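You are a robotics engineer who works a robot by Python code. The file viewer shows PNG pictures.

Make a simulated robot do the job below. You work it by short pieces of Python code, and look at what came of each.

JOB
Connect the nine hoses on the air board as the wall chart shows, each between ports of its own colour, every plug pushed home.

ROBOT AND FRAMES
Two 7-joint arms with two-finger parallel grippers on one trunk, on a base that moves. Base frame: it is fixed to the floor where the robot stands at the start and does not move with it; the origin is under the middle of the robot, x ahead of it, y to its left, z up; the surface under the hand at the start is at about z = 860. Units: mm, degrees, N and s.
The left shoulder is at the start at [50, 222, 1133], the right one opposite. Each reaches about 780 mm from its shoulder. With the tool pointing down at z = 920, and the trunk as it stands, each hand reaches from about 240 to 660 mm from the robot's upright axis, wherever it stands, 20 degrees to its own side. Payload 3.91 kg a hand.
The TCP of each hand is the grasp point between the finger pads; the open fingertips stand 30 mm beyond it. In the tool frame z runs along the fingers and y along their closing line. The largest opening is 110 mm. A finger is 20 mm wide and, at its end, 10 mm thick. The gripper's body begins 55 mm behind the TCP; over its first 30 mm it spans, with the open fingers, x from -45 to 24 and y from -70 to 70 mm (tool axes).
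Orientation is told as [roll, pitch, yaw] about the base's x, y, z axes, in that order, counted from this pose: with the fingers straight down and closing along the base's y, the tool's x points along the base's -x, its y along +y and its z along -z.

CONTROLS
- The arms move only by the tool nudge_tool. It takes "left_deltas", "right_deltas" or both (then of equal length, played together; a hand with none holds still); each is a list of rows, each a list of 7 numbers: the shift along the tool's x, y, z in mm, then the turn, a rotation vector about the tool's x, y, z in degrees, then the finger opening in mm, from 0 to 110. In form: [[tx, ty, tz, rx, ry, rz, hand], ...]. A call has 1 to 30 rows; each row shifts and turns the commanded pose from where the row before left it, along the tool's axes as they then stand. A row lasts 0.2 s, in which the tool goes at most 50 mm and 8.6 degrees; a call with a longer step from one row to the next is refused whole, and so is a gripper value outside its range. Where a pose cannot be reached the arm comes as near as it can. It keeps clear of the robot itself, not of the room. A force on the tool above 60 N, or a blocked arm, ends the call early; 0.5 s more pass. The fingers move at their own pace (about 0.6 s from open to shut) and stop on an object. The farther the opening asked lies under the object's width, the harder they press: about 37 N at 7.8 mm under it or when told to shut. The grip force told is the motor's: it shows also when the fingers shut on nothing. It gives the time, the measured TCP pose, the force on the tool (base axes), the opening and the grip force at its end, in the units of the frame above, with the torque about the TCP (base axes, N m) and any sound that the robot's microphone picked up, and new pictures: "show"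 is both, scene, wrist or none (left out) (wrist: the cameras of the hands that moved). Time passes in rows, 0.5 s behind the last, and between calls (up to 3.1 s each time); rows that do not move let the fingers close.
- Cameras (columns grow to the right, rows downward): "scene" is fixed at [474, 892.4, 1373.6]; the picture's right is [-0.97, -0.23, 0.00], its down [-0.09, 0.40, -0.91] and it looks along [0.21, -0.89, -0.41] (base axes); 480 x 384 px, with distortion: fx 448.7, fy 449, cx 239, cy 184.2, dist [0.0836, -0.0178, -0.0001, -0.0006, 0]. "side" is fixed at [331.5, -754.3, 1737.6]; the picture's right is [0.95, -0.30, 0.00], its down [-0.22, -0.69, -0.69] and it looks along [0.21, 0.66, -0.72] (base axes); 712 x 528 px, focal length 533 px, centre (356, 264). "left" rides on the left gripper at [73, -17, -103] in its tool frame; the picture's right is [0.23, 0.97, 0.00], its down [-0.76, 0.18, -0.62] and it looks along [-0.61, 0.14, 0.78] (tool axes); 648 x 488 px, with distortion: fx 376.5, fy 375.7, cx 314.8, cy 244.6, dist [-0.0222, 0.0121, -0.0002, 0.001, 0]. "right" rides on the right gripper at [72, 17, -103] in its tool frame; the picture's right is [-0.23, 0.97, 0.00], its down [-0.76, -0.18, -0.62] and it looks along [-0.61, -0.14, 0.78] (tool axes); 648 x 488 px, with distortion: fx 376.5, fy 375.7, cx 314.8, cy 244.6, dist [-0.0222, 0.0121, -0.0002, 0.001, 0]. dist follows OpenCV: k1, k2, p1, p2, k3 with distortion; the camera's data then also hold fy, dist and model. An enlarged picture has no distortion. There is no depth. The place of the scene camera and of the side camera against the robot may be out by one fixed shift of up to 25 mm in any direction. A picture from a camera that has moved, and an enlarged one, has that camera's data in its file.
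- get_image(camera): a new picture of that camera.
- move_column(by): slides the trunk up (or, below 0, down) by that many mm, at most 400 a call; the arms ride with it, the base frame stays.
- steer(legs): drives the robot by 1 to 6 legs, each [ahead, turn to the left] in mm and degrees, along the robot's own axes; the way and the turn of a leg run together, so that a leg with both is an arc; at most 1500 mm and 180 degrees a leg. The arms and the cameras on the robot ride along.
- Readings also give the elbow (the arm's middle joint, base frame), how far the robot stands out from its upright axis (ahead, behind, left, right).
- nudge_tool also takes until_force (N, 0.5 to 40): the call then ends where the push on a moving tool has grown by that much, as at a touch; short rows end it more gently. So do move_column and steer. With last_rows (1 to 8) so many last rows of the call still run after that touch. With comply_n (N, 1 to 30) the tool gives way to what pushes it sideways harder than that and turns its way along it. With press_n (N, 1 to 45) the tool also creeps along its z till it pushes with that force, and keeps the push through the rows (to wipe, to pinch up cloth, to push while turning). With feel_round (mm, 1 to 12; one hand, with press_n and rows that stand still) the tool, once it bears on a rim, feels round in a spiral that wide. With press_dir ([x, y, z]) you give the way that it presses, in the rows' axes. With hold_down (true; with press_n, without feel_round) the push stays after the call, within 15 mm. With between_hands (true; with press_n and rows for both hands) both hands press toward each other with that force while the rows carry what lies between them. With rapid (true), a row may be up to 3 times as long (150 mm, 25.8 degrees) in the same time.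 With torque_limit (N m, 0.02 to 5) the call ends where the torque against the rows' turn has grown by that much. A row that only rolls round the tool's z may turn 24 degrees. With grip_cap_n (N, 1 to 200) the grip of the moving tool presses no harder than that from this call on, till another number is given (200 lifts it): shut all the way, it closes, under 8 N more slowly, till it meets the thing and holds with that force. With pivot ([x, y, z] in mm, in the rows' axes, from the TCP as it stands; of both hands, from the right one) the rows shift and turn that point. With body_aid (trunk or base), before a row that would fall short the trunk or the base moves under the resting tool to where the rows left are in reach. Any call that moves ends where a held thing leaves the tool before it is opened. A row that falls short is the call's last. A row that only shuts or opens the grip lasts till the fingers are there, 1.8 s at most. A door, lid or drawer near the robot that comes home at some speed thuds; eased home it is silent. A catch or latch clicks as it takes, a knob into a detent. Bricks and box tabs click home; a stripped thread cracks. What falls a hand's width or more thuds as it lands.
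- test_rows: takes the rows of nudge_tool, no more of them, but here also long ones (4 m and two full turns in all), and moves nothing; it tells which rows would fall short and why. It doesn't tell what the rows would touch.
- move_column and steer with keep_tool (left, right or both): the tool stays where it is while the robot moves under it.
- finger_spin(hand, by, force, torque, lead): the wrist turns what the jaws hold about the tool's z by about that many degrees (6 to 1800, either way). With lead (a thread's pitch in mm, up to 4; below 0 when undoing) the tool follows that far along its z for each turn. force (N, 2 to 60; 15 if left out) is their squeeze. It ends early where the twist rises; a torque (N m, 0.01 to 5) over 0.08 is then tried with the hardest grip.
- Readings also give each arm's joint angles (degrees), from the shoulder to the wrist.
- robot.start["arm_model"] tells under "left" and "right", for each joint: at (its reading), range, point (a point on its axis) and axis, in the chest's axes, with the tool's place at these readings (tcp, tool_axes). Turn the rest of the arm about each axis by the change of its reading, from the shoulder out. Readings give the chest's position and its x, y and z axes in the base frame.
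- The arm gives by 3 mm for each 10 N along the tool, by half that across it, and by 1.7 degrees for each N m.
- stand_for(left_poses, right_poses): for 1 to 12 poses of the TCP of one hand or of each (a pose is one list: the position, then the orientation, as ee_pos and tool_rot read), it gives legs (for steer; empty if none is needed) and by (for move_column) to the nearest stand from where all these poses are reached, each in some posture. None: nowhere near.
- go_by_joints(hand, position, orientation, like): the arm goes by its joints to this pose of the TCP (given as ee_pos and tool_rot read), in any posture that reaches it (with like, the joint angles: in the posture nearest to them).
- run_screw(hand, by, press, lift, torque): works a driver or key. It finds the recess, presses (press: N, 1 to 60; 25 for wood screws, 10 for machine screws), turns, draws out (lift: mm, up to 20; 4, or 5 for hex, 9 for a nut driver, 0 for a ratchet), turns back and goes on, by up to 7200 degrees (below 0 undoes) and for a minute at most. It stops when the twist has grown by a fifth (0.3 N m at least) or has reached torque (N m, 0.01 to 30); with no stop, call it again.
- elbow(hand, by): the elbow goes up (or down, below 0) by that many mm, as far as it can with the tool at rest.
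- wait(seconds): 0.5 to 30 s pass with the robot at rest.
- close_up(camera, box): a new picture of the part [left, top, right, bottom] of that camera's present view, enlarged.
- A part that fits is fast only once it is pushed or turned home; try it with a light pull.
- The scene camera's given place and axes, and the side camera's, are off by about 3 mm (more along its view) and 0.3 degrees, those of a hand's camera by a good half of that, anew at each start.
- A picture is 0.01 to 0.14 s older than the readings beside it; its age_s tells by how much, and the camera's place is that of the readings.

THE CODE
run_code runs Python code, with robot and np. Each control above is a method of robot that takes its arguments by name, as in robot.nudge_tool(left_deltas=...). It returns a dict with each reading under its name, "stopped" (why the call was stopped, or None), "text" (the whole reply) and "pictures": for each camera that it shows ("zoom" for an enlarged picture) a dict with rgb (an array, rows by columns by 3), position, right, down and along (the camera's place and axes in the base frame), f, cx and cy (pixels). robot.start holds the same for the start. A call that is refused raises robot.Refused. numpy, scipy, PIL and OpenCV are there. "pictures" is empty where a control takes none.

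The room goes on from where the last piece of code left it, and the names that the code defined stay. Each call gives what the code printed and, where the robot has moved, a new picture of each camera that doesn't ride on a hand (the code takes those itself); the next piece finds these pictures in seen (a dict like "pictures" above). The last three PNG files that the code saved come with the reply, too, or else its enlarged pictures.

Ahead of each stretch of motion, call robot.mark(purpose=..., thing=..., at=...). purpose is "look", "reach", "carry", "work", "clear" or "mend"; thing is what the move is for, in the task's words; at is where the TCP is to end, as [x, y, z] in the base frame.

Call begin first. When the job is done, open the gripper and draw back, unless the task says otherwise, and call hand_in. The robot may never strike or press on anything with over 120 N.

Request:
begin()

```text
The code runs in /workdir/runs/start0.
time_s: 0.0
left_ee_pos: [396.9, 79.1, 1147.7]
left_tool_rot: [0.0, 0.0, 0.1]
left_wrist_force: [0.1, 0.4, -0.6]
left_wrist_torque: [0.02, -0.01, 0.0]
left_finger_gap: 109.7
left_finger_force: 0.1
left_joint angles: [112.1, 25.9, -78.8, 94.4, -67.4, 108.3, -105.7]
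left_elbow: [307.8, 335.3, 1239.2]
right_ee_pos: [352.5, -197.8, 1223.4]
right_tool_rot: [0.0, 0.0, 0.0]
right_wrist_force: [-0.1, 0.6, 0.2]
right_wrist_torque: [-0.03, -0.01, -0.04]
right_finger_gap: 110.0
right_finger_force: 0.1
right_joint angles: [130.3, 44.5, -86.6, 98.4, -54.3, 115.2, -117.0]
right_elbow: [222.1, -415.3, 1282.6]
trunk travel left (down, up): [-375.0, 107.0]
robot x, y, heading: [1.3, 2.0, 0.2]
stands out: [441.0, 293.0, 398.0, 480.0]
chest position: [0.0, -0.5, 1133.1]
chest axes: [[1.0, 0.0, 0.0], [0.0, 1.0, 0.0], [0.0, 0.0, 1.0]]
at 0 s; pictures: scene, side
```

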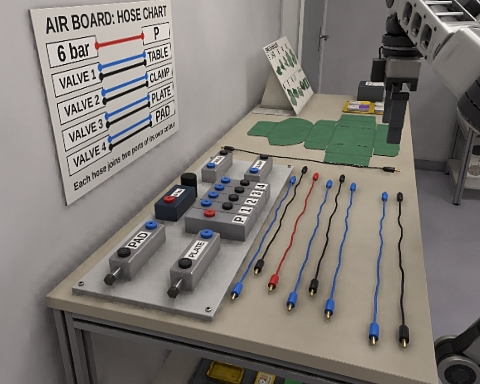

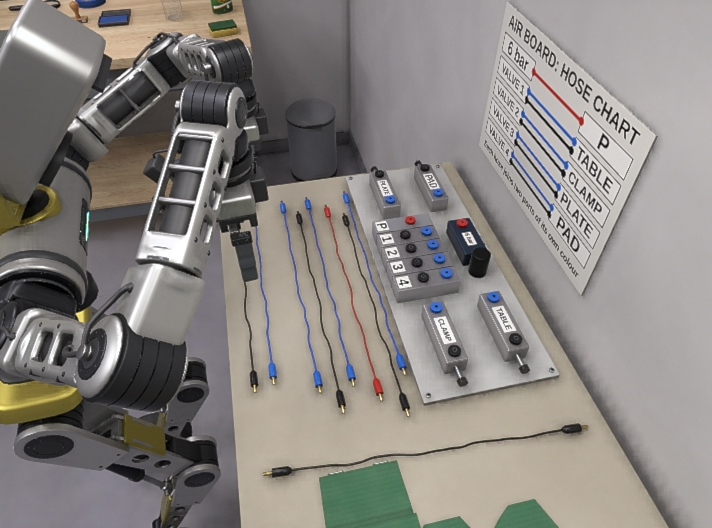

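```python
import json
print(robot.start.keys())
print(json.dumps(robot.start['arm_model'],default=lambda o:o.tolist()))
for k,v in robot.start['pictures'].items():
    print(k,{a:(b if a!='rgb' else b.shape) for a,b in v.items()})
from PIL import Image
def save(p,name):
    Image.fromarray(p['rgb'] if isinstance(p,dict) else p).save(name)
z=robot.close_up(camera='scene',box=[20,0,200,210]); save(z['pictures']['zoom'],'a.png')
print({a:(b if a!='rgb' else b.shape) for a,b in z['pictures']['zoom'].items()})
z=robot.close_up(camera='side',box=[330,150,570,410]); save(z['pictures']['zoom'],'b.png')
z=robot.close_up(camera='scene',box=[60,140,300,330]); save(z['pictures']['zoom'],'c.png')
print(z['text'])
```

```text
dict_keys(['stopped', 'text', 'time_s', 'left_ee_pos', 'left_tool_rot', 'left_wrist_force', 'left_wrist_torque', 'left_finger_gap', 'left_finger_force', 'left_joint angles', 'left_elbow', 'right_ee_pos', 'right_tool_rot', 'right_wrist_force', 'right_wrist_torque', 'right_finger_gap', 'right_finger_force', 'right_joint angles', 'right_elbow', 'trunk travel left (down, up)', 'robot x, y, heading', 'stands out', 'chest position', 'chest axes', 'pictures', 'arm_model'])
{"left": {"at": [112.15, 25.85, -78.77, 94.38, -67.44, 108.32, -105.7], "range": [[-66.0, 170.0], [-23.0, 147.0], [-147.0, 147.0], [2.0, 144.0], [-164.0, 164.0], [-115.0, 115.0], [-172.0, 172.0]], "point": [[50.0, 157.8, 0.0], [50.0, 222.2, 0.0], [124.4, 261.2, 30.3], [304.5, 334.4, 107.8], [345.4, 257.5, 144.1], [396.0, 78.7, 205.7], [396.0, 78.6, 150.7]], "axis": [[0.0, -1.0, 0.0], [-0.377, 0.0, 0.9262], [-0.8335, -0.4361, -0.3393], [0.4485, -0.1753, -0.8764], [-0.2582, 0.9134, -0.3148], [0.9623, 0.272, 0.0002], [-0.0003, 0.0004, 1.0]], "slides": [false, false, false, false, false, false, false], "tcp":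 [396.0, 78.6, 15.7], "tool_axes": [[-1.0, -0.0015, -0.0003], [-0.0015, 1.0, -0.0005], [0.0003, -0.0004, -1.0]]}, "right": {"at": [130.27, 44.51, -86.61, 98.35, -54.29, 115.16, -117.04], "range": [[-66.0, 170.0], [-23.0, 147.0], [-147.0, 147.0], [2.0, 144.0], [-164.0, 164.0], [-115.0, 115.0], [-172.0, 172.0]], "point": [[50.0, -157.8, 0.0], [50.0, -222.2, 0.0], [98.6, -284.8, 41.2], [221.9, -416.6, 147.1], [272.0, -354.1, 196.9], [352.6, -196.3, 280.2], [352.6, -196.3, 225.2]], "axis": [[0.0, -1.0, 0.0], [0.6464, 0.0, -0.763], [0.5441, -0.701, 0.4609], [-0.6769, -0.0422, 0.7349], [0.4114, 0.8062, 0.4252], [-0.8907, 0.4546, -0.0001], [0.0001, 0.0, -1.0]], "slides": [false, false, false, false, false, false, false], "tcp": [352.6, -196.3, 90.2], "tool_axes": [[-1.0, 0.0, -0.0001], [0.0, 1.0, 0.0], [0.0001, 0.0, -1.0]]}}
scene {'position': array([ 474. ,  892.4, 1373.6]), 'right': array([-0.9742, -0.2257,  0.    ]), 'down': array([-0.0923,  0.3985, -0.9125]), 'along': array([ 0.2059, -0.889 , -0.409 ]), 'f': 448.7, 'cx': 239.0, 'cy': 184.2, 'fy': 449.0, 'dist': array([ 0.0836, -0.0178, -0.0001, -0.0006,  0.    ]), 'model': 'radial', 'age_s': 0.088, 'rgb': (384, 480, 3)}
right {'position': array([ 280.1, -178.5, 1327.6]), 'right': array([ 2.274e-01,  9.737e-01, -3.000e-04]), 'down': array([ 0.7618, -0.1777,  0.623 ]), 'along': array([ 0.6065, -0.142 , -0.7823]), 'f': 376.5, 'cx': 314.8, 'cy': 244.6, 'fy': 375.7, 'dist': array([-0.0222,  0.0121, -0.0002,  0.001 ,  0.    ]), 'model': 'radial', 'age_s': 0.04, 'rgb': (488, 648, 3)}
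left {'position': array([ 324.7,   61.3, 1251.3]), 'right': array([-0.2276,  0.9737,  0.    ]), 'down': array([0.7619, 0.1781, 0.6227]), 'along': array([ 0.6064,  0.1417, -0.7824]), 'f': 376.5, 'cx': 314.8, 'cy': 244.6, 'fy': 375.7, 'dist': array([-0.0222,  0.0121, -0.0002,  0.001 ,  0.    ]), 'model': 'radial', 'age_s': 0.039, 'rgb': (488, 648, 3)}
side {'position': array([ 331.5, -754.3, 1737.6]), 'right': array([ 0.9543, -0.2988,  0.    ]), 'down': array([-0.2157, -0.689 , -0.6919]), 'along': array([ 0.2068,  0.6603, -0.722 ]), 'f': 532.6, 'cx': 356.0, 'cy': 264.0, 'age_s': 0.116, 'rgb': (528, 712, 3)}
{'position': array([ 474. ,  892.4, 1373.6]), 'right': array([-0.9742, -0.2257,  0.    ]), 'down': array([-0.0923,  0.3985, -0.9125]), 'along': array([ 0.2059, -0.889 , -0.409 ]), 'f': 831.3, 'cx': 458.7, 'cy': 336.2, 'age_s': 0.088, 'rgb': (384, 480, 3)}
2.02 times; it has an f, cx and cy of its own
at 0 s; pictures: a.png, b.png, c.png
```

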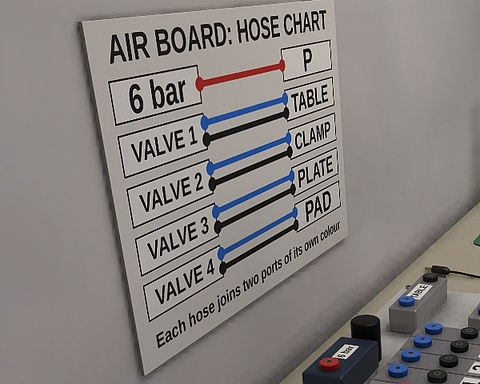

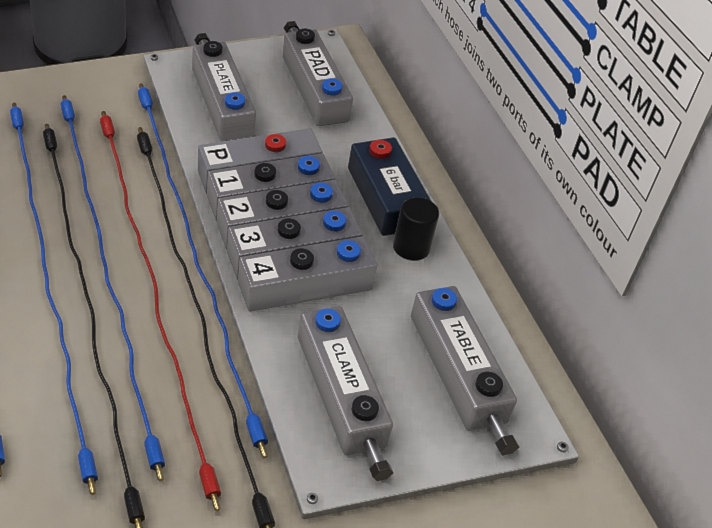

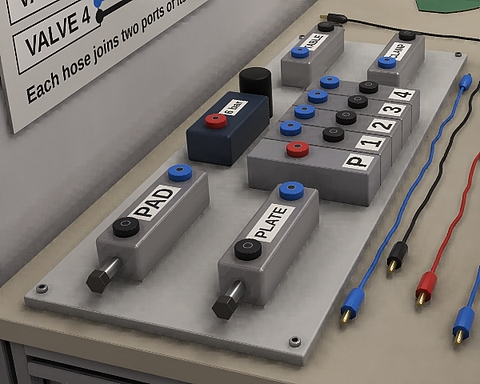

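```python
L0=robot.get_image(camera='left')['pictures']['left']; R0=robot.get_image(camera='right')['pictures']['right']
save(L0,'a.png'); save(R0,'b.png')
z=robot.close_up(camera='side',box=[230,180,450,430]); save(z['pictures']['zoom'],'c.png')
```

```text
at 0 s; pictures: a.png, b.png, c.png
```

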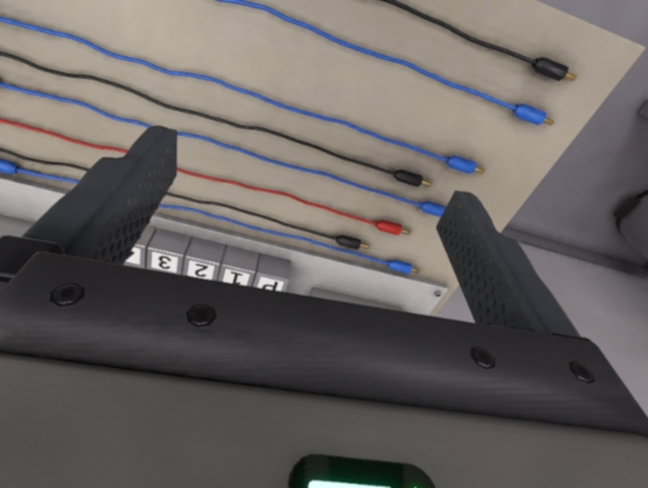

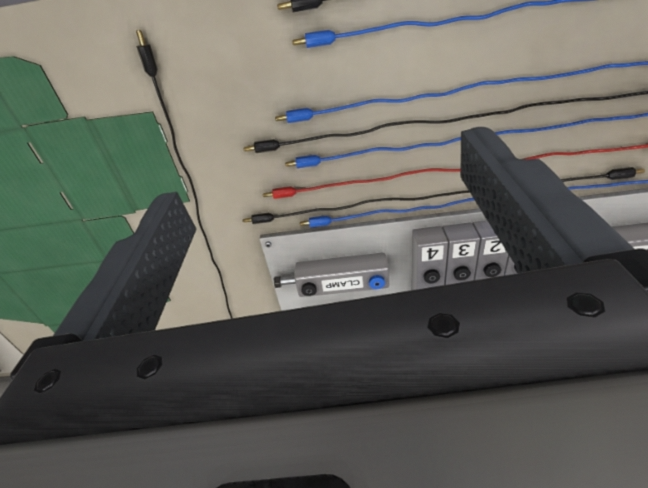

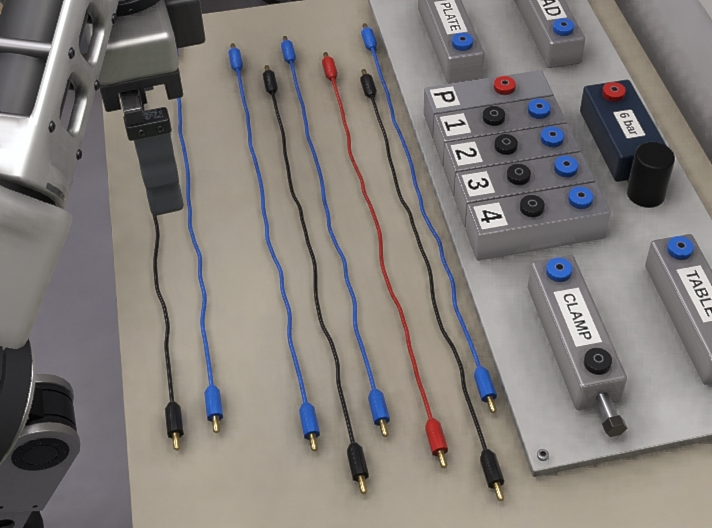

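```python
import cv2, pickle
from scipy.spatial.transform import Rotation as Rot
from scipy.optimize import least_squares
from PIL import ImageDraw
np.set_printoptions(precision=2,suppress=True,linewidth=160)
def camR(p):
    M=np.array([p['right'],p['down'],p['along']],float)
    U,_,Vt=np.linalg.svd(M); return U@Vt
def camK(p):
    return np.array([[p['f'],0,p['cx']],[0,p.get('fy',p['f']),p['cy']],[0,0,1.]])
def proj(p,X):
    X=np.atleast_2d(np.array(X,float)); Y=(X-p['position'])@camR(p).T
    uv,_=cv2.projectPoints(Y,np.zeros(3),np.zeros(3),camK(p),np.array(p.get('dist',np.zeros(5)),float))
    return uv[:,0,:]
def ray(p,uv):
    q=cv2.undistortPoints(np.array([[uv]],float),camK(p),np.array(p.get('dist',np.zeros(5)),float))[0,0]
    d=camR(p).T@np.array([q[0],q[1],1.]); return np.array(p['position'],float),d/np.linalg.norm(d)
def onz(p,uv,z):
    o,d=ray(p,uv); return o+d*(z-o[2])/d[2]
def tri(obs):
    A=np.zeros((3,3));b=np.zeros(3);rs=[ray(p,uv) for p,uv in obs]
    for o,d in rs:
        P=np.eye(3)-np.outer(d,d);A+=P;b+=P@o
    X=np.linalg.solve(A,b)
    return X,[float(np.linalg.norm(np.cross(X-o,d))) for o,d in rs]
def zoom(cam,box):
    return robot.close_up(camera=cam,box=[float(b) for b in box])['pictures']['zoom']
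def grid(p,name,step=50,marks=None,scale=1):
    im=Image.fromarray(p['rgb']).convert('RGB')
    if scale!=1: im=im.resize((int(im.width*scale),int(im.height*scale)),Image.BICUBIC)
    d=ImageDraw.Draw(im)
    if step:
        for x in range(0,p['rgb'].shape[1],step):
            d.line([(x*scale,0),(x*scale,6)],fill=(255,255,0)); d.text((x*scale+2,6),str(x),fill=(255,255,0))
        for y in range(0,p['rgb'].shape[0],step):
            d.line([(0,y*scale),(6,y*scale)],fill=(255,255,0)); d.text((8,y*scale-4),str(y),fill=(255,255,0))
    if marks is not None:
        for m in marks:
            x,y=(m[0]+.5)*scale-.5,(m[1]+.5)*scale-.5
            d.line([(x-3,y),(x+3,y)],fill=(0,255,0));d.line([(x,y-3),(x,y+3)],fill=(0,255,0))
    im.save(name)
ZA=zoom('side',[385,205,495,290]); ZB=zoom('side',[310,345,425,425]); ZC=zoom('right',[230,100,338,235])
grid(ZA,'a.png');grid(ZB,'b.png');grid(ZC,'c.png')
```

```text
at 0 s; pictures: a.png, b.png, c.png
```

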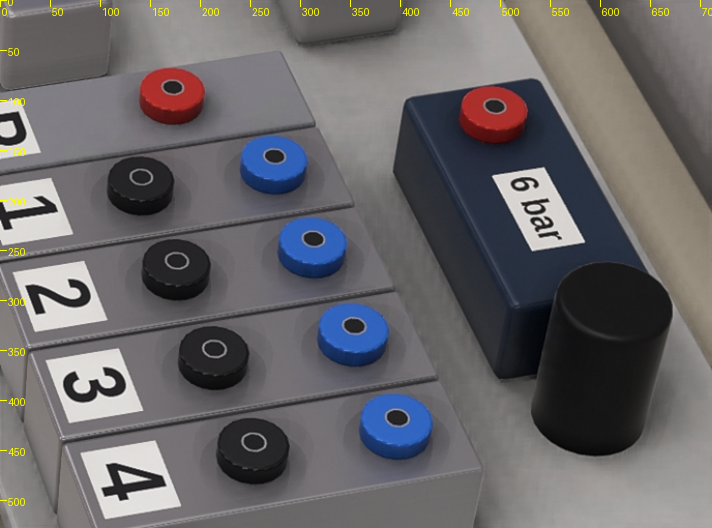

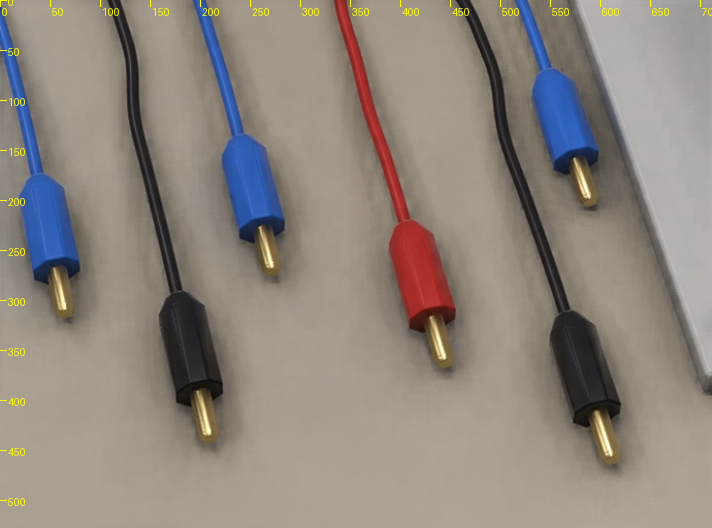

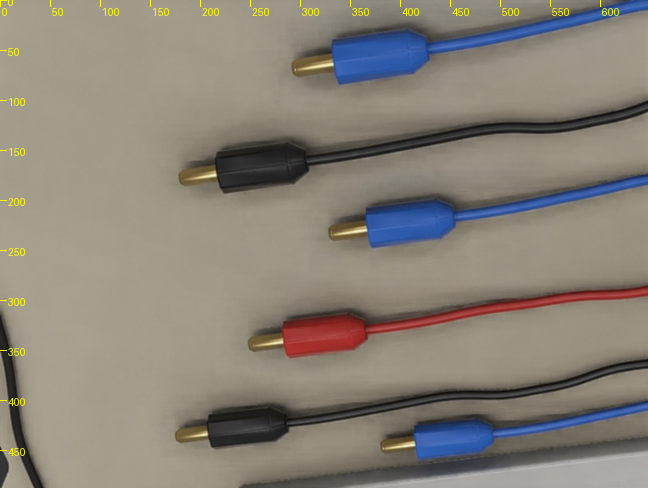

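```python
ZD=zoom('side',[420,285,540,375]); ZE=zoom('side',[340,155,460,245]); ZF=zoom('scene',[165,150,275,238])
grid(ZD,'a.png');grid(ZE,'b.png');grid(ZF,'c.png',scale=1.5)
```

```text
at 0 s; pictures: a.png, b.png, c.png
```

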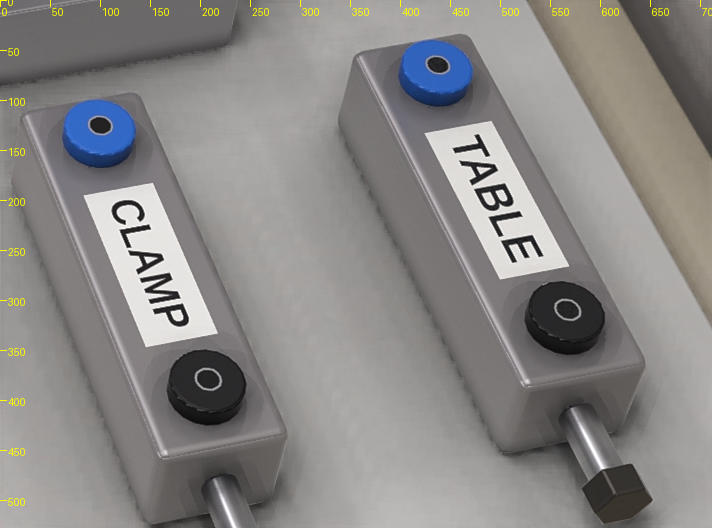

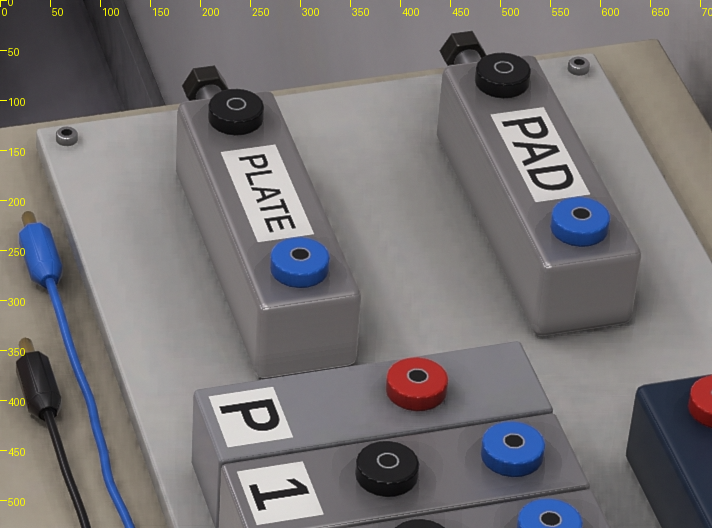

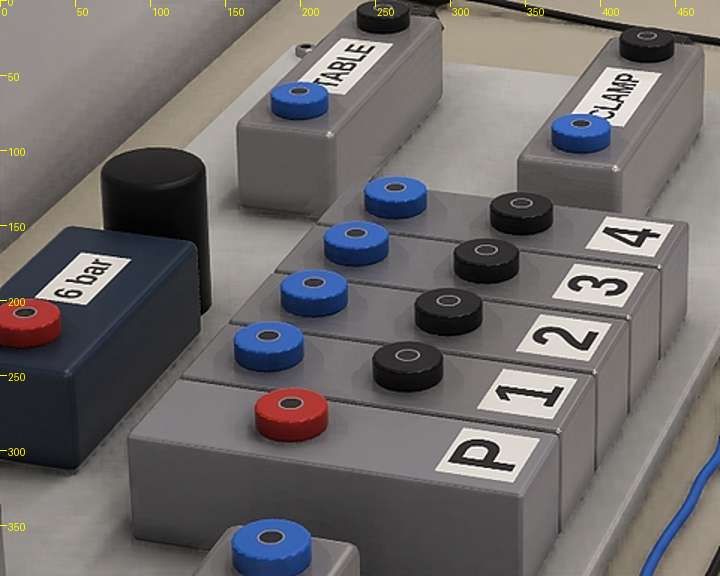

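```python
ZG=zoom('scene',[100,210,225,310]); ZH=zoom('right',[255,225,395,315]); ZI=zoom('right',[400,215,520,305])
grid(ZG,'a.png',scale=1.5);grid(ZH,'b.png');grid(ZI,'c.png')
```

```text
at 0 s; pictures: a.png, b.png, c.png
```

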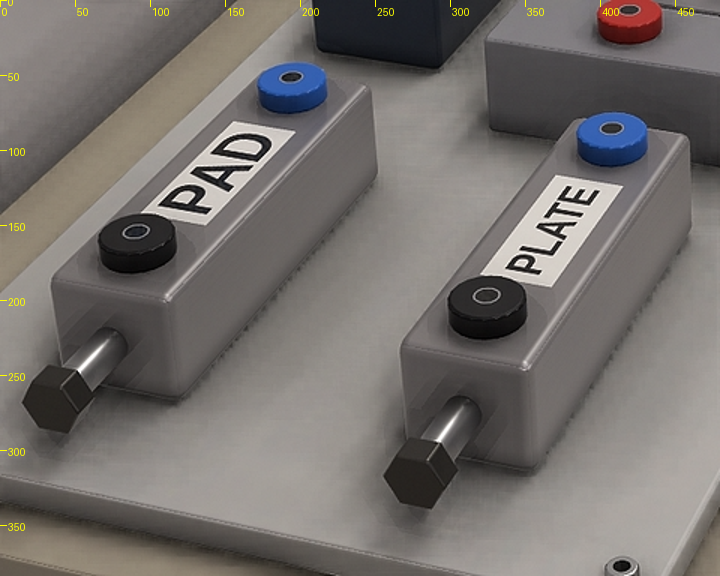

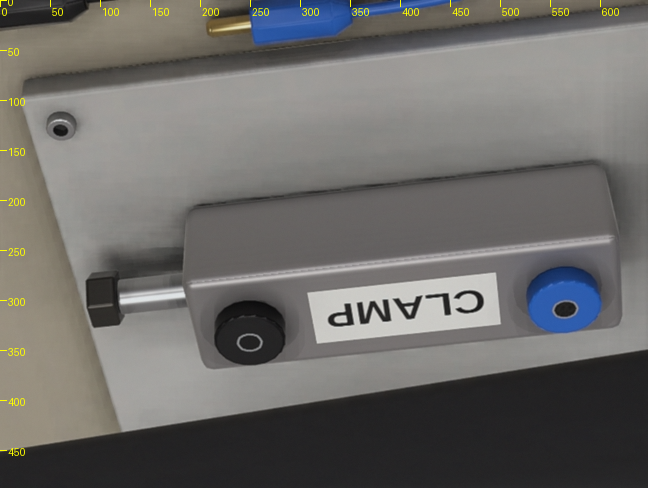

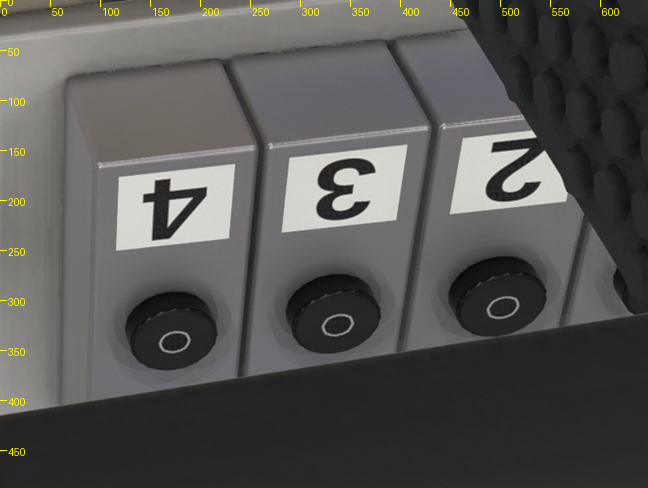

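```python
ZJ=zoom('scene',[220,250,340,330]); ZK=zoom('left',[325,140,495,285]); ZL=zoom('left',[480,35,600,135])
grid(ZJ,'a.png',scale=1.5);grid(ZK,'b.png');grid(ZL,'c.png')
```

```text
at 0 s; pictures: a.png, b.png, c.png
```

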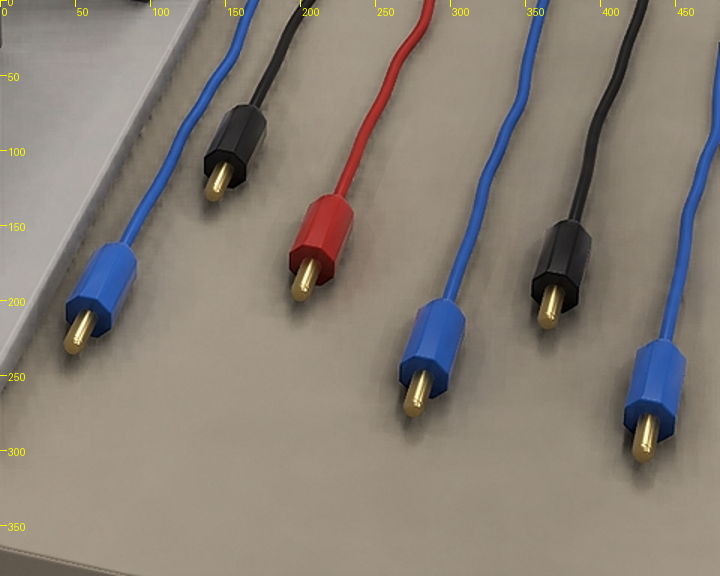

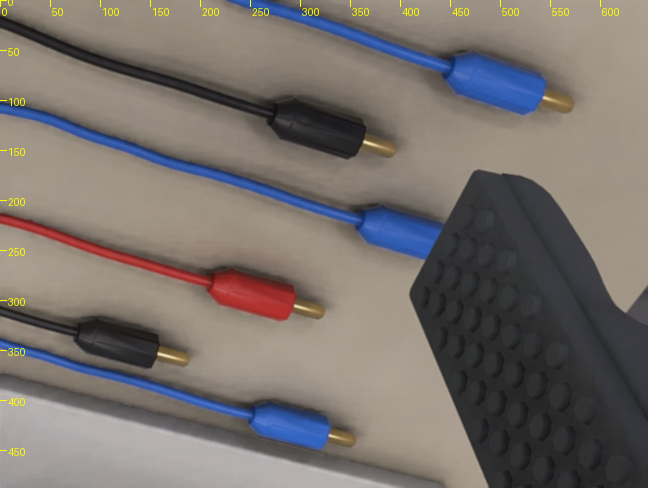

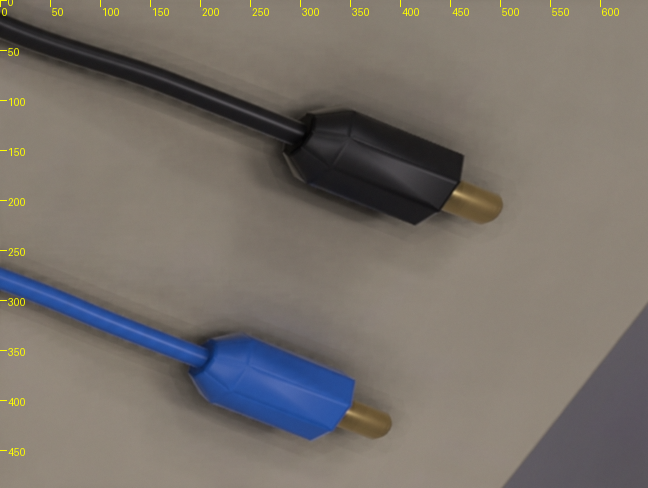

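```python
ZM=zoom('scene',[345,295,435,365]); ZN=zoom('side',[265,180,375,240]); ZO=zoom('scene',[280,155,410,210])
grid(ZM,'a.png',scale=1.5);grid(ZN,'b.png');grid(ZO,'c.png',scale=1.5)
```

```text
at 0 s; pictures: a.png, b.png, c.png
```

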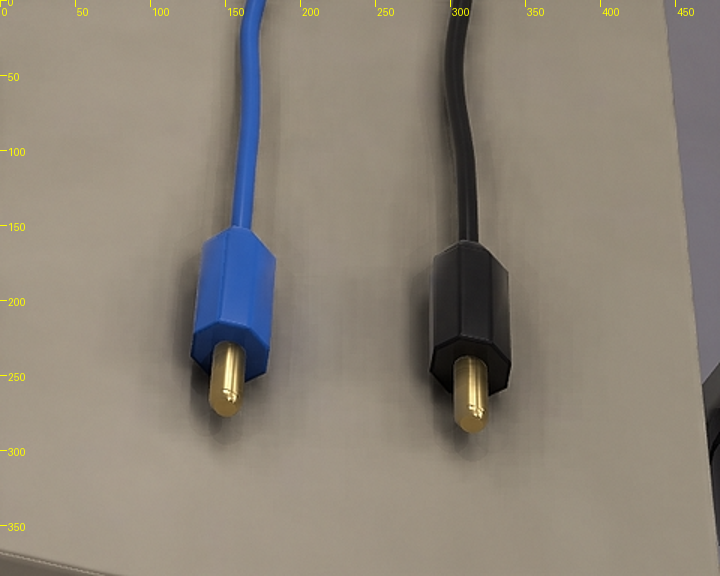

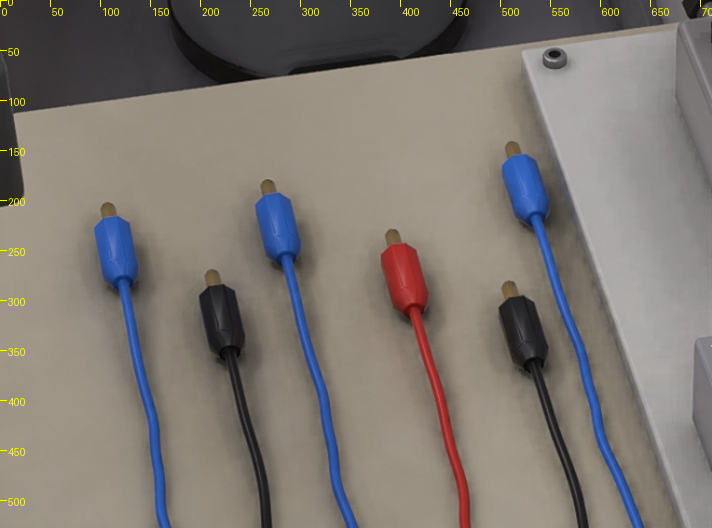

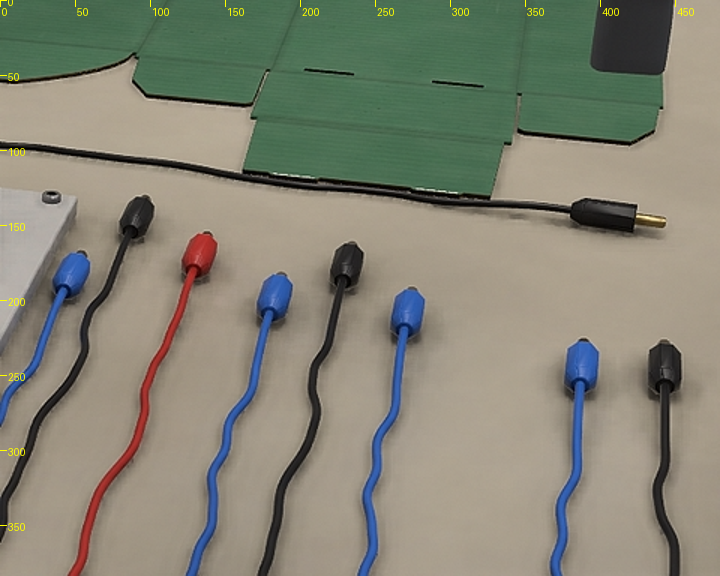

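```python
ZP=zoom('side',[225,355,365,490]); ZQ=zoom('side',[510,395,620,460]); ZR=zoom('right',[115,0,355,135])
grid(ZP,'a.png');grid(ZQ,'b.png');grid(ZR,'c.png')
```

```text
at 0 s; pictures: a.png, b.png, c.png
```

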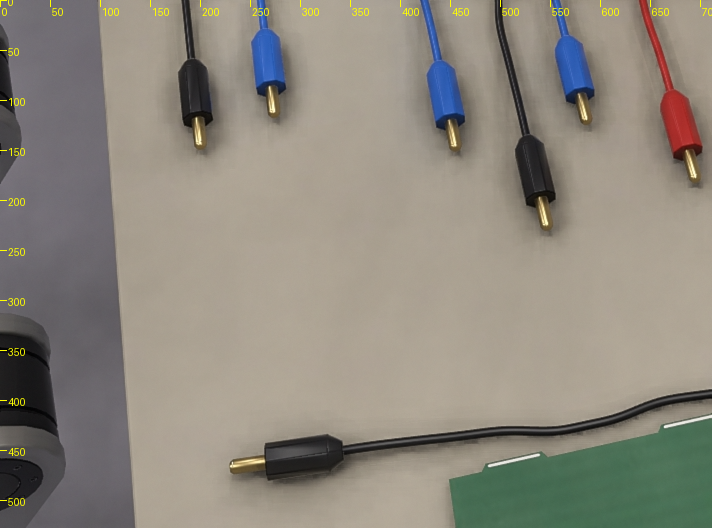

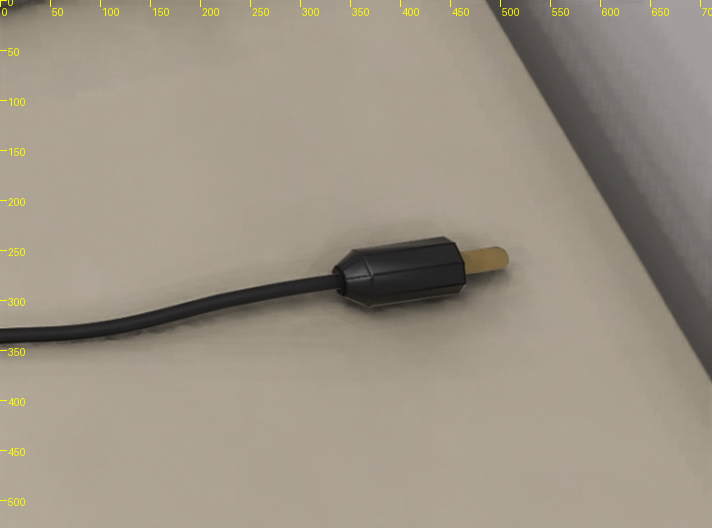

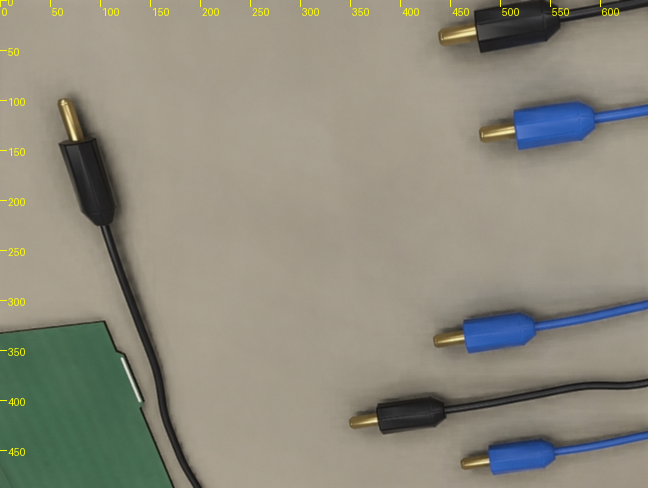

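```python
OBS=[]
def add(p,cam,s,d):
    for k,uv in d.items(): OBS.append((cam,p,k,((uv[0]+.5)/s-.5,(uv[1]+.5)/s-.5)))
add(ZA,'side',1,{'P':(172.5,87.5),'bar':(494.5,106.5),'1k':(141,177),'1b':(274.5,156.5),'2k':(177,261),'2b':(313.5,239),'3k':(214.5,349),'3b':(354.5,326),'4k':(254,442),'4b':(397,417.5)})
add(ZD,'side',1,{'CLb':(100.5,125),'CLk':(208.5,379),'TAb':(437.5,64.5),'TAk':(567.5,309.5)})
add(ZE,'side',1,{'PLk':(236.5,103.5),'PLb':(300.5,254),'PAk':(503.5,67.5),'PAb':(581.5,213.5),'sNL':(66.5,132)})
add(ZF,'scene',1.5,{'TAk':(383,11),'TAb':(299,91),'CLk':(646.5,36),'CLb':(581,124),'4b':(395,187),'4k':(521,203),'3b':(355.5,233),'3k':(486,250),'2b':(313.5,282.5),'2k':(448.5,300.5),'1b':(268,335.5),'1k':(407.5,355),'P':(290.5,403.5),'bar':(24.5,312.5)})
add(ZG,'scene',1.5,{'PAb':(291,77),'PAk':(136,231.5),'PLb':(611.5,128),'PLk':(486,295.5),'sNL':(621.5,566)})
add(ZH,'right',1,{'CLk':(249.5,342),'CLb':(565.5,308.5),'sNR':(60.5,129)})
add(ZI,'right',1,{'4k':(174.5,341.5),'3k':(337.5,325),'2k':(502.5,307.5)})
add(ZB,'side',1,{'H3r':(65,310),'H4r':(208,433),'H5r':(270,267),'H6r':(444,359),'H7r':(609,455),'H8r':(589,199)})
add(ZC,'right',1,{'H3r':(301,68),'H4r':(187,178),'H5r':(337,233),'H6r':(256,344),'H7r':(183,436),'H8r':(388,446)})
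add(ZR,'right',1,{'H9n':(66,106),'H1r':(447,37),'H2r':(487,135)})
add(ZP,'side',1,{'H1r':(200,143),'H2r':(273,112),'H9n':(237,466)})
add(ZJ,'scene',1.5,{'H8l':(73,345),'H7l':(214,193),'H6l':(301,292),'H5l':(414,407),'H4l':(548,318),'H3l':(644,450)})
add(ZM,'scene',1.5,{'H2l':(225,401),'H1l':(470,416)})
add(ZK,'left',1,{'H3l':(565,104),'H4l':(388,149),'H6l':(318,312),'H7l':(183,359),'H8l':(348,439)})
add(ZL,'left',1,{'H1l':(485,205),'H2l':(375,422)})
add(ZN,'side',1,{'H3l':(108,209),'H4l':(212,277),'H5l':(268,187),'H6l':(392,236),'H7l':(509,288),'H8l':(512,148),'sNL':(554.5,54.5)})
add(ZO,'scene',1.5,{'H9n':(660,221),'sNR':(51.5,195)})
names=sorted({o[2] for o in OBS})
X0={n:tri([(o[1],o[3]) for o in OBS if o[2]==n]) for n in names}
cams=['scene','side','left','right']
def fixcam(p,dp,dr):
    q=dict(p); Rm=camR(p)@Rot.from_rotvec(np.radians(dr)).as_matrix().T
    q['right'],q['down'],q['along']=Rm; q['position']=np.array(p['position'])+dp; return q
def res(x):
    sh=x[:3]; C=x[3:27].reshape(4,6); P=x[27:].reshape(-1,3); r=[]
    for cam,p,k,uv in OBS:
        i=cams.index(cam); q=fixcam(p,C[i,:3]+(sh if i<2 else 0),C[i,3:])
        r+=list((proj(q,P[names.index(k)])[0]-uv)/(1.5 if k[0]=='H' else 0.7))
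    r+=list(sh/14)
    for i in range(4): r+=list(C[i,:3]/(2.5 if i<2 else 1.3))+list(C[i,3:]/(0.25 if i<2 else 0.17))
    hz=np.array([P[j,2] for j,n in enumerate(names) if n[0]=='H']); r+=list((hz-hz.mean())/0.3)
    return np.array(r)
x0=np.r_[np.zeros(27),np.array([X0[n][0] for n in names]).ravel()]
s=least_squares(res,x0); print(s.cost,len(s.fun)-len(x0)); print(s.x[:3]); print(s.x[3:27].reshape(4,6))
PT={n:s.x[27:].reshape(-1,3)[i] for i,n in enumerate(names)}
CC={c:(s.x[3:27].reshape(4,6)[i,:3]+(s.x[:3] if i<2 else 0),s.x[3:27].reshape(4,6)[i,3:]) for i,c in enumerate(cams)}
for n in names: print(n,PT[n],np.array(X0[n][1]))
```

```text
11.085112779793263 78
[ 11.72  -5.24 -10.34]
[[-0.33  0.24  0.35  0.05 -0.21 -0.22]
 [ 0.7  -0.41 -0.68  0.06 -0.01  0.02]
 [ 0.15 -0.03  0.82  0.06 -0.1  -0.01]
 [-0.25  0.07 -0.73 -0.   -0.01  0.05]]
1b [756.95  31.11 921.15] [1.12 1.12]
1k [707.19  35.25 921.21] [1.12 1.12]
2b [753.42 -12.65 921.23] [1.15 1.15]
2k [703.69  -8.62 921.26] [4.59 2.24 4.51]
3b [749.88 -56.46 921.33] [1.27 1.27]
3k [700.17 -52.33 921.32] [4.22 2.27 4.12]
4b [ 746.15 -100.13  921.46] [1.4 1.4]
4k [696.58 -96.08 921.25] [3.84 2.28 3.68]
CLb [ 689.93 -177.59  921.25] [3.   2.12 2.83]
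CLk [ 681.48 -281.22  921.45] [2.36 2.04 1.77]
H1l [364.45 327.71 867.72] [5.49 5.49]
H1r [ 318.79 -224.68  867.72] [5.31 5.31]
H2l [408.4  333.29 867.62] [5.01 5.01]
H2r [ 354.8  -218.47  867.71] [5.06 5.06]
H3l [476.34 291.31 867.84] [3.25 6.78 5.28]
H3r [ 431.95 -261.52  867.63] [3.89 3.89]
H4l [505.97 240.08 867.79] [2.92 5.73 4.66]
H4r [ 460.85 -312.47  867.79] [3.64 3.64]
H5l [539.03 286.51 867.68] [0.65 0.65]
H5r [ 493.8  -265.98  867.72] [3.27 3.27]
H6l [577.73 243.22 867.73] [2.68 5.1  4.54]
H6r [ 532.83 -310.    867.69] [2.79 2.79]
H7l [611.92 200.35 867.69] [2.4  4.24 3.94]
H7r [ 567.59 -352.68  867.75] [2.74 2.74]
H8l [637.2  280.86 867.65] [2.6  5.57 5.3 ]
H8r [ 592.27 -272.06  867.62] [1.99 1.99]
H9n [ 306.98 -379.85  867.86] [5.78 4.94 0.88]
P [735.67  77.05 921.08] [1.03 1.03]
PAb [836.85 150.82 921.21] [0.67 0.67]
PAk [845.12 254.25 921.09] [0.48 0.48]
PLb [717.56 160.59 921.29] [0.79 0.79]
PLk [726.04 264.28 921.11] [0.56 0.56]
TAb [ 809.09 -187.35  921.5 ] [1.42 1.42]
TAk [ 801.03 -290.32  920.54] [1.24 1.24]
bar [844.05  32.11 921.18] [1.03 1.03]
sNL [667.66 322.96 876.87] [0.35 0.71 0.45]
sNR [ 614.48 -330.11  876.4 ] [0.57 0.57]
at 0 s; pictures: none, as the robot has not moved
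```

```python
def F(p,cam): return fixcam(p,*CC[cam])
S0=F(robot.start['pictures']['side'],'side'); C0=F(robot.start['pictures']['scene'],'scene')
q=F(ZQ,'side'); pts=[onz(q,uv,867.7) for uv in [(338,281),(366,277),(462,263),(509,257)]]
print(np.array(pts),[np.linalg.norm(a-pts[-1]) for a in pts])
q=F(ZP,'side'); pts=[onz(q,uv,867.7) for uv in [(343,450),(329,452),(266,463),(229,467)]]
print(np.array(pts),[np.linalg.norm(a-pts[-1]) for a in pts])
q=F(ZM,'scene'); d=np.linalg.norm(PT['H1l']-q['position']); print('width',(511-430)/1.5/q['f']*d,'pin',(488-454)/1.5/q['f']*d,'hose',20/1.5/q['f']*(d+50))
q=F(ZI,'right'); d=np.linalg.norm(PT['3k']-q['position']); print('collar',(381-286)/q['f']*d,'hole',(352-323)/q['f']*d)
print('edge',onz(S0,(221,235),860),onz(S0,(238,527),860),onz(C0,(438,383),860),onz(C0,(411,170),860),onz(C0,(46,298),860),onz(S0,(660,527),860))
print('knob top',tri([(F(ZA,'side'),(613,299)),(F(ZF,'scene'),(154/1.5,171/1.5))]))
print('chart',tri([(S0,(583,293)),(C0,(181,131))]),tri([(S0,(479,142)),(C0,(67,205))]))
a=zoom('scene',[330,250,480,384]);b=zoom('side',[0,280,300,528]);c=zoom('scene',[40,290,340,384])
grid(a,'a.png',scale=1.5);grid(b,'b.png');grid(c,'c.png',scale=1.5)
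print(robot.stand_for(left_poses=[[845,254,945,0,-45,0]],right_poses=[[801,-290,945,0,-45,0]])['text'])
```

```text
[[ 810.26 -456.72  867.7 ]
 [ 817.99 -457.95  867.7 ]
 [ 844.67 -462.11  867.7 ]
 [ 857.65 -464.37  867.7 ]] [np.float64(48.00479490836317), np.float64(40.16989469129667), np.float64(13.170871147774589), np.float64(0.0)]
[[ 350.84 -385.78  867.7 ]
 [ 345.09 -384.87  867.7 ]
 [ 319.14 -381.59  867.7 ]
 [ 304.18 -378.66  867.7 ]] [np.float64(47.194957016670195), np.float64(41.372471685219686), np.float64(15.245069266398163), np.float64(0.0)]
width 16.742230050803006 pin 7.027602737374101 hose 4.406750149583415
collar 28.103292035807513 hole 8.57889967408861
edge [313.96 221.85 860.  ] [ 253.26 -444.19  860.  ] [325.84 377.93 860.  ] [ 270.44 -412.74  860.  ] [956.49 334.5  860.  ] [ 869.54 -636.92  860.  ]
knob top (array([834.46, -78.19, 929.41]), [0.4958281556795709, 0.49582815568007127])
chart (array([ 925.94, -276.1 ,  982.17]), [6.319960660207967, 6.319960660207954]) (array([967.13, 223.88, 986.47]), [2.6305304697733636, 2.6305304697732925])
legs: None
by: None
at 0 s; pictures: scene, side, a.png, b.png, c.png
```

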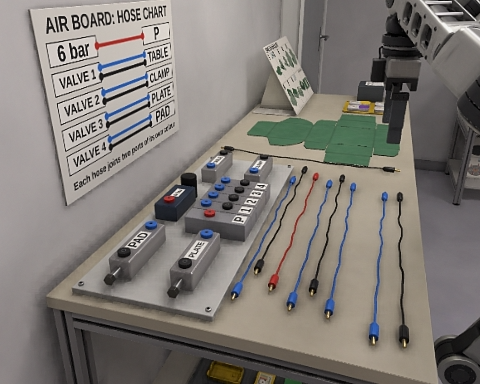

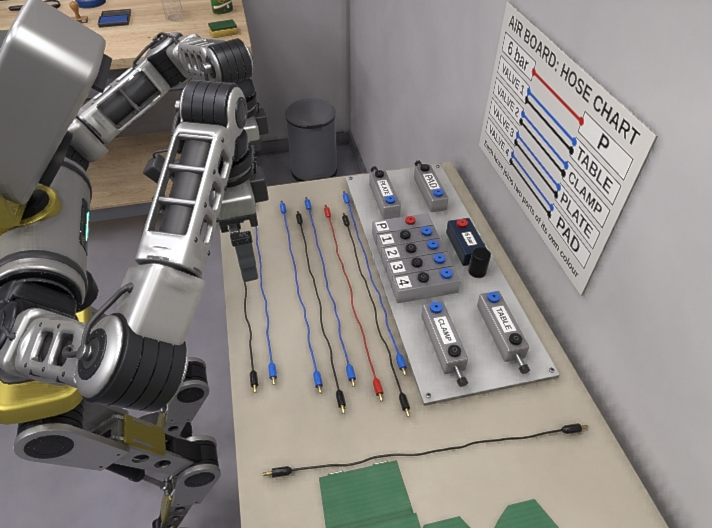

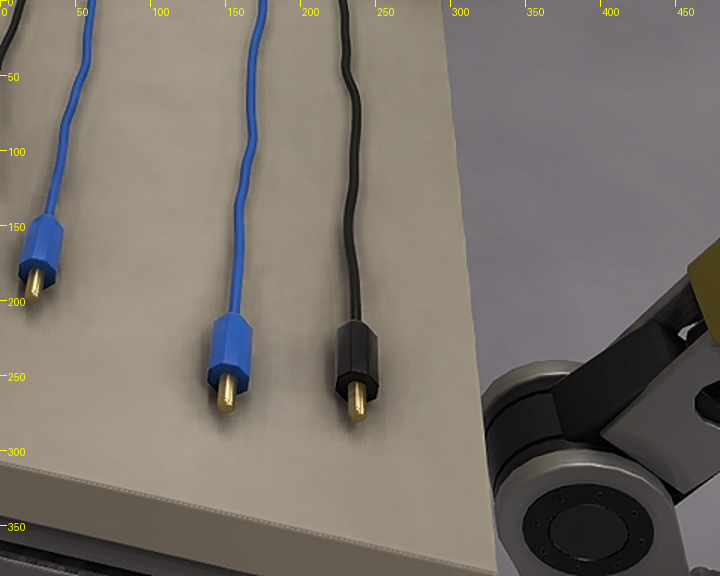

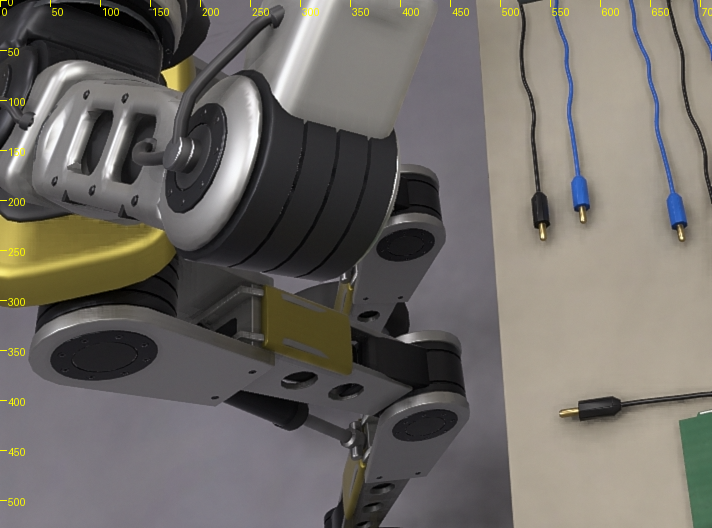

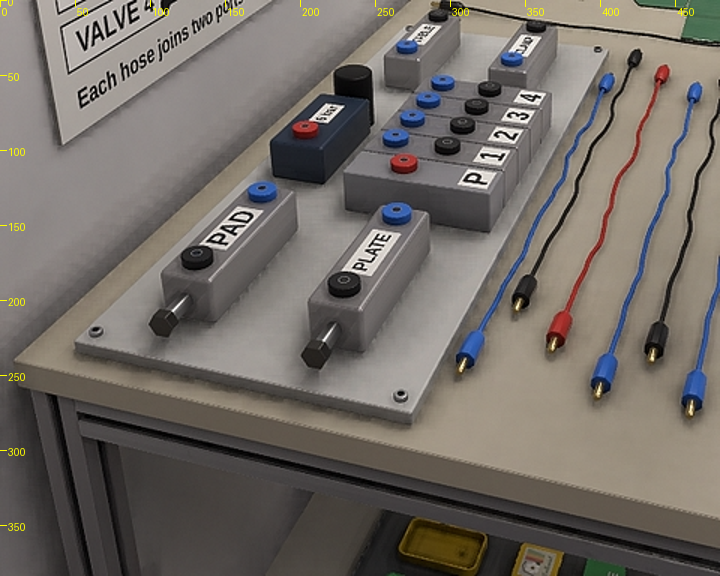

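```python
def sf(**k):
    try:
        r=robot.stand_for(**k); return r['legs'],r['by']
    except Exception as e: return str(e)
for pt in [0,-30,-45,-60,-75,-90]:
    th=np.radians(-pt); off=np.array([-20*np.sin(th),0,22+20*np.cos(th)])
    print(pt,[ (n,sf(left_poses=[list(PT[n]+off)+[0,pt,0]])) for n in ['PAk','PAb','PLk','bar','1b']])
    print('   ',[ (n,sf(right_poses=[list(PT[n]+off)+[0,pt,0]])) for n in ['TAk','TAb','CLk','4b']])
```

```text
0 [('PAk', ([[0.0, 63.4], [167.7, 0.0], [0.0, -123.4]], 0.0)), ('PAb', ([[0.0, 63.4], [167.7, 0.0], [0.0, -123.4]], 0.0)), ('PLk', ([[0.0, 63.4], [167.7, 0.0], [0.0, -123.4]], 0.0)), ('bar', ([[0.0, 63.4], [167.7, 0.0], [0.0, -153.4]], 0.0)), ('1b', ([[0.0, 63.4], [167.7, 0.0], [0.0, -153.4]], 0.0))]
    [('TAk', (None, None)), ('TAb', (None, None)), ('CLk', ([[0.0, -90.0], [150.0, 0.0], [0.0, 150.0]], 0.0)), ('4b', ([[0.0, 63.4], [167.7, 0.0], [0.0, -3.4]], 0.0))]
-30 [('PAk', ([[0.0, 63.4], [167.7, 0.0], [0.0, -123.4]], 0.0)), ('PAb', ([[0.0, 63.4], [167.7, 0.0], [0.0, -123.4]], 0.0)), ('PLk', ([[0.0, 63.4], [167.7, 0.0], [0.0, -78.4]], 0.0)), ('bar', ([[0.0, 63.4], [167.7, 0.0], [0.0, -123.4]], 0.0)), ('1b', ([[0.0, -60.0]], 0.0))]
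    [('TAk', ([[0.0, -90.0], [150.0, 0.0], [0.0, 150.0]], 0.0)), ('TAb', ([[0.0, -90.0], [75.0, 0.0], [0.0, 150.0]], 0.0)), ('CLk', ([[0.0, 15.0]], 0.0)), ('4b', ([[0.0, 63.4], [167.7, 0.0], [0.0, -48.4]], 0.0))]
-45 [('PAk', ([[0.0, 63.4], [167.7, 0.0], [0.0, -93.4]], 0.0)), ('PAb', ([[0.0, -60.0]], 0.0)), ('PLk', ([[0.0, 63.4], [167.7, 0.0], [0.0, -63.4]], 0.0)), ('bar', ([[0.0, -60.0]], 0.0)), ('1b', ([[0.0, -30.0]], 0.0))]
    [('TAk', ([[0.0, -90.0], [75.0, 0.0], [0.0, 150.0]], 0.0)), ('TAb', ([[0.0, 63.4], [167.7, 0.0], [0.0, -33.4]], 0.0)), ('CLk', ([[0.0, 15.0]], 0.0)), ('4b', ([[0.0, 30.0]], 0.0))]
-60 [('PAk', ([[0.0, 63.4], [167.7, 0.0], [0.0, -93.4]], 0.0)), ('PAb', ([[0.0, 63.4], [167.7, 0.0], [0.0, -93.4]], 0.0)), ('PLk', ([[0.0, -15.0]], 0.0)), ('bar', ([[0.0, -60.0]], 0.0)), ('1b', ([[0.0, -30.0]], 0.0))]
    [('TAk', ([[0.0, -90.0], [75.0, 0.0], [0.0, 120.0]], -100.0)), ('TAb', ([[0.0, 30.0]], -100.0)), ('CLk', ([], 0.0)), ('4b', ([[0.0, 15.0]], -100.0))]
-75 [('PAk', ([[0.0, 63.4], [167.7, 0.0], [0.0, -78.4]], -100.0)), ('PAb', ([[0.0, 63.4], [167.7, 0.0], [0.0, -93.4]], 0.0)), ('PLk', ([[0.0, -15.0]], 0.0)), ('bar', ([[0.0, -60.0]], 0.0)), ('1b', ([[0.0, -30.0]], 0.0))]
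    [('TAk', ([[0.0, 30.0]], -100.0)), ('TAb', ([[0.0, 30.0]], 0.0)), ('CLk', ([], 0.0)), ('4b', ([[0.0, 15.0]], 0.0))]
-90 [('PAk', ([[0.0, 63.4], [167.7, 0.0], [0.0, -78.4]], -100.0)), ('PAb', ([[0.0, -30.0]], -200.0)), ('PLk', ([], -200.0)), ('bar', ([[0.0, -60.0]], 0.0)), ('1b', ([[0.0, -30.0]], 0.0))]
    [('TAk', ([[0.0, 30.0]], -100.0)), ('TAb', ([[0.0, 30.0]], -100.0)), ('CLk', ([], 0.0)), ('4b', ([[0.0, 15.0]], -100.0))]
at 0 s; pictures: scene, side
```

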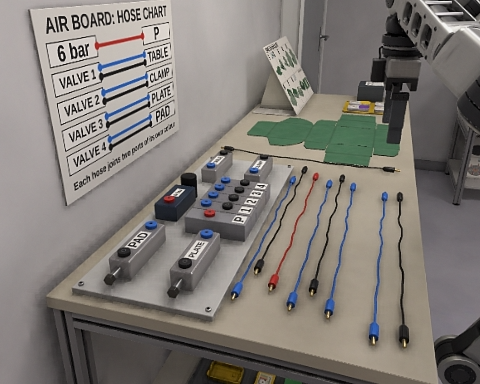

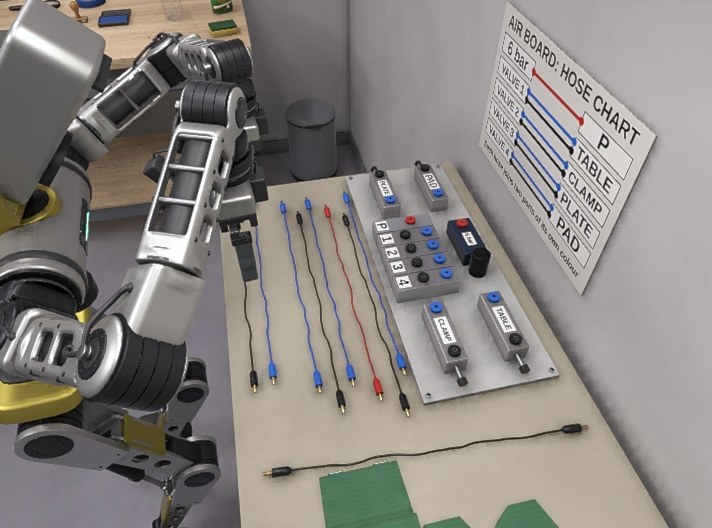

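```python
qa=F(a,'scene'); qb=F(b,'side')
def f(x):
    return np.r_[proj(qa,[x[0],x[1],x[2]])[0]-np.array([589,532])/1.5, proj(qb,[x[0],-x[1],x[2]])[0]-np.array([424,424])]
s=least_squares(f,[200,150,450]); print('knee',s.x,s.fun)
o,d=ray(qb,(104,355)); 
for y in (-150,-170,-190): print('hip',o+d*(y-o[1])/d[1])
o,d=ray(qb,(469,412)); print('knee front',o+d*(-s.x[1]-o[1])/d[1])
o,d=ray(C0,(1,1))
# table end plane (board frame)
th=np.radians(-4.65); EX=np.array([np.cos(th),np.sin(th),0]); EY=np.array([-np.sin(th),np.cos(th),0])
cor=onz(C0,(46,298),860)
qc=F(c,'scene')
def onplane(p,uv,P,n):
    o,d=ray(p,uv); return o+d*((P-o)@n)/(d@n)
for uv in [(15,360),(22,390),(300,455),(300,487),(300,495),(300,520)]:
    print(uv,onplane(qc,np.array(uv)/1.5,cor,EY),onplane(qc,np.array(uv)/1.5,cor-EY*25,EY))
z1=zoom('scene',[130,335,330,384]); grid(z1,'a.png',scale=1.5)
z2=zoom('side',[0,180,280,400]); grid(z2,'b.png')
z3=zoom('side',[100,400,280,528]); grid(z3,'c.png')
```

```text
knee [242.11 277.58 771.64] [ 39.95  23.06  57.02 -54.25]
hip [ -82.82 -150.    747.14]
hip [ -68.82 -170.    779.26]
hip [ -54.83 -190.    811.37]
knee front [ 218.44 -277.58  698.93]
(15, 360) [954.72 334.65 864.73] [977.6  307.7  840.42]
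(22, 390) [954.26 334.68 837.76] [977.11 307.74 812.13]
(300, 455) [730.91 352.85 837.19] [742.88 326.8  811.53]
(300, 487) [733.11 352.67 808.23] [745.18 326.61 781.16]
(300, 495) [733.67 352.63 800.84] [745.77 326.56 773.41]
(300, 520) [735.45 352.48 777.34] [747.64 326.41 748.76]
at 0 s; pictures: a.png, b.png, c.png
```

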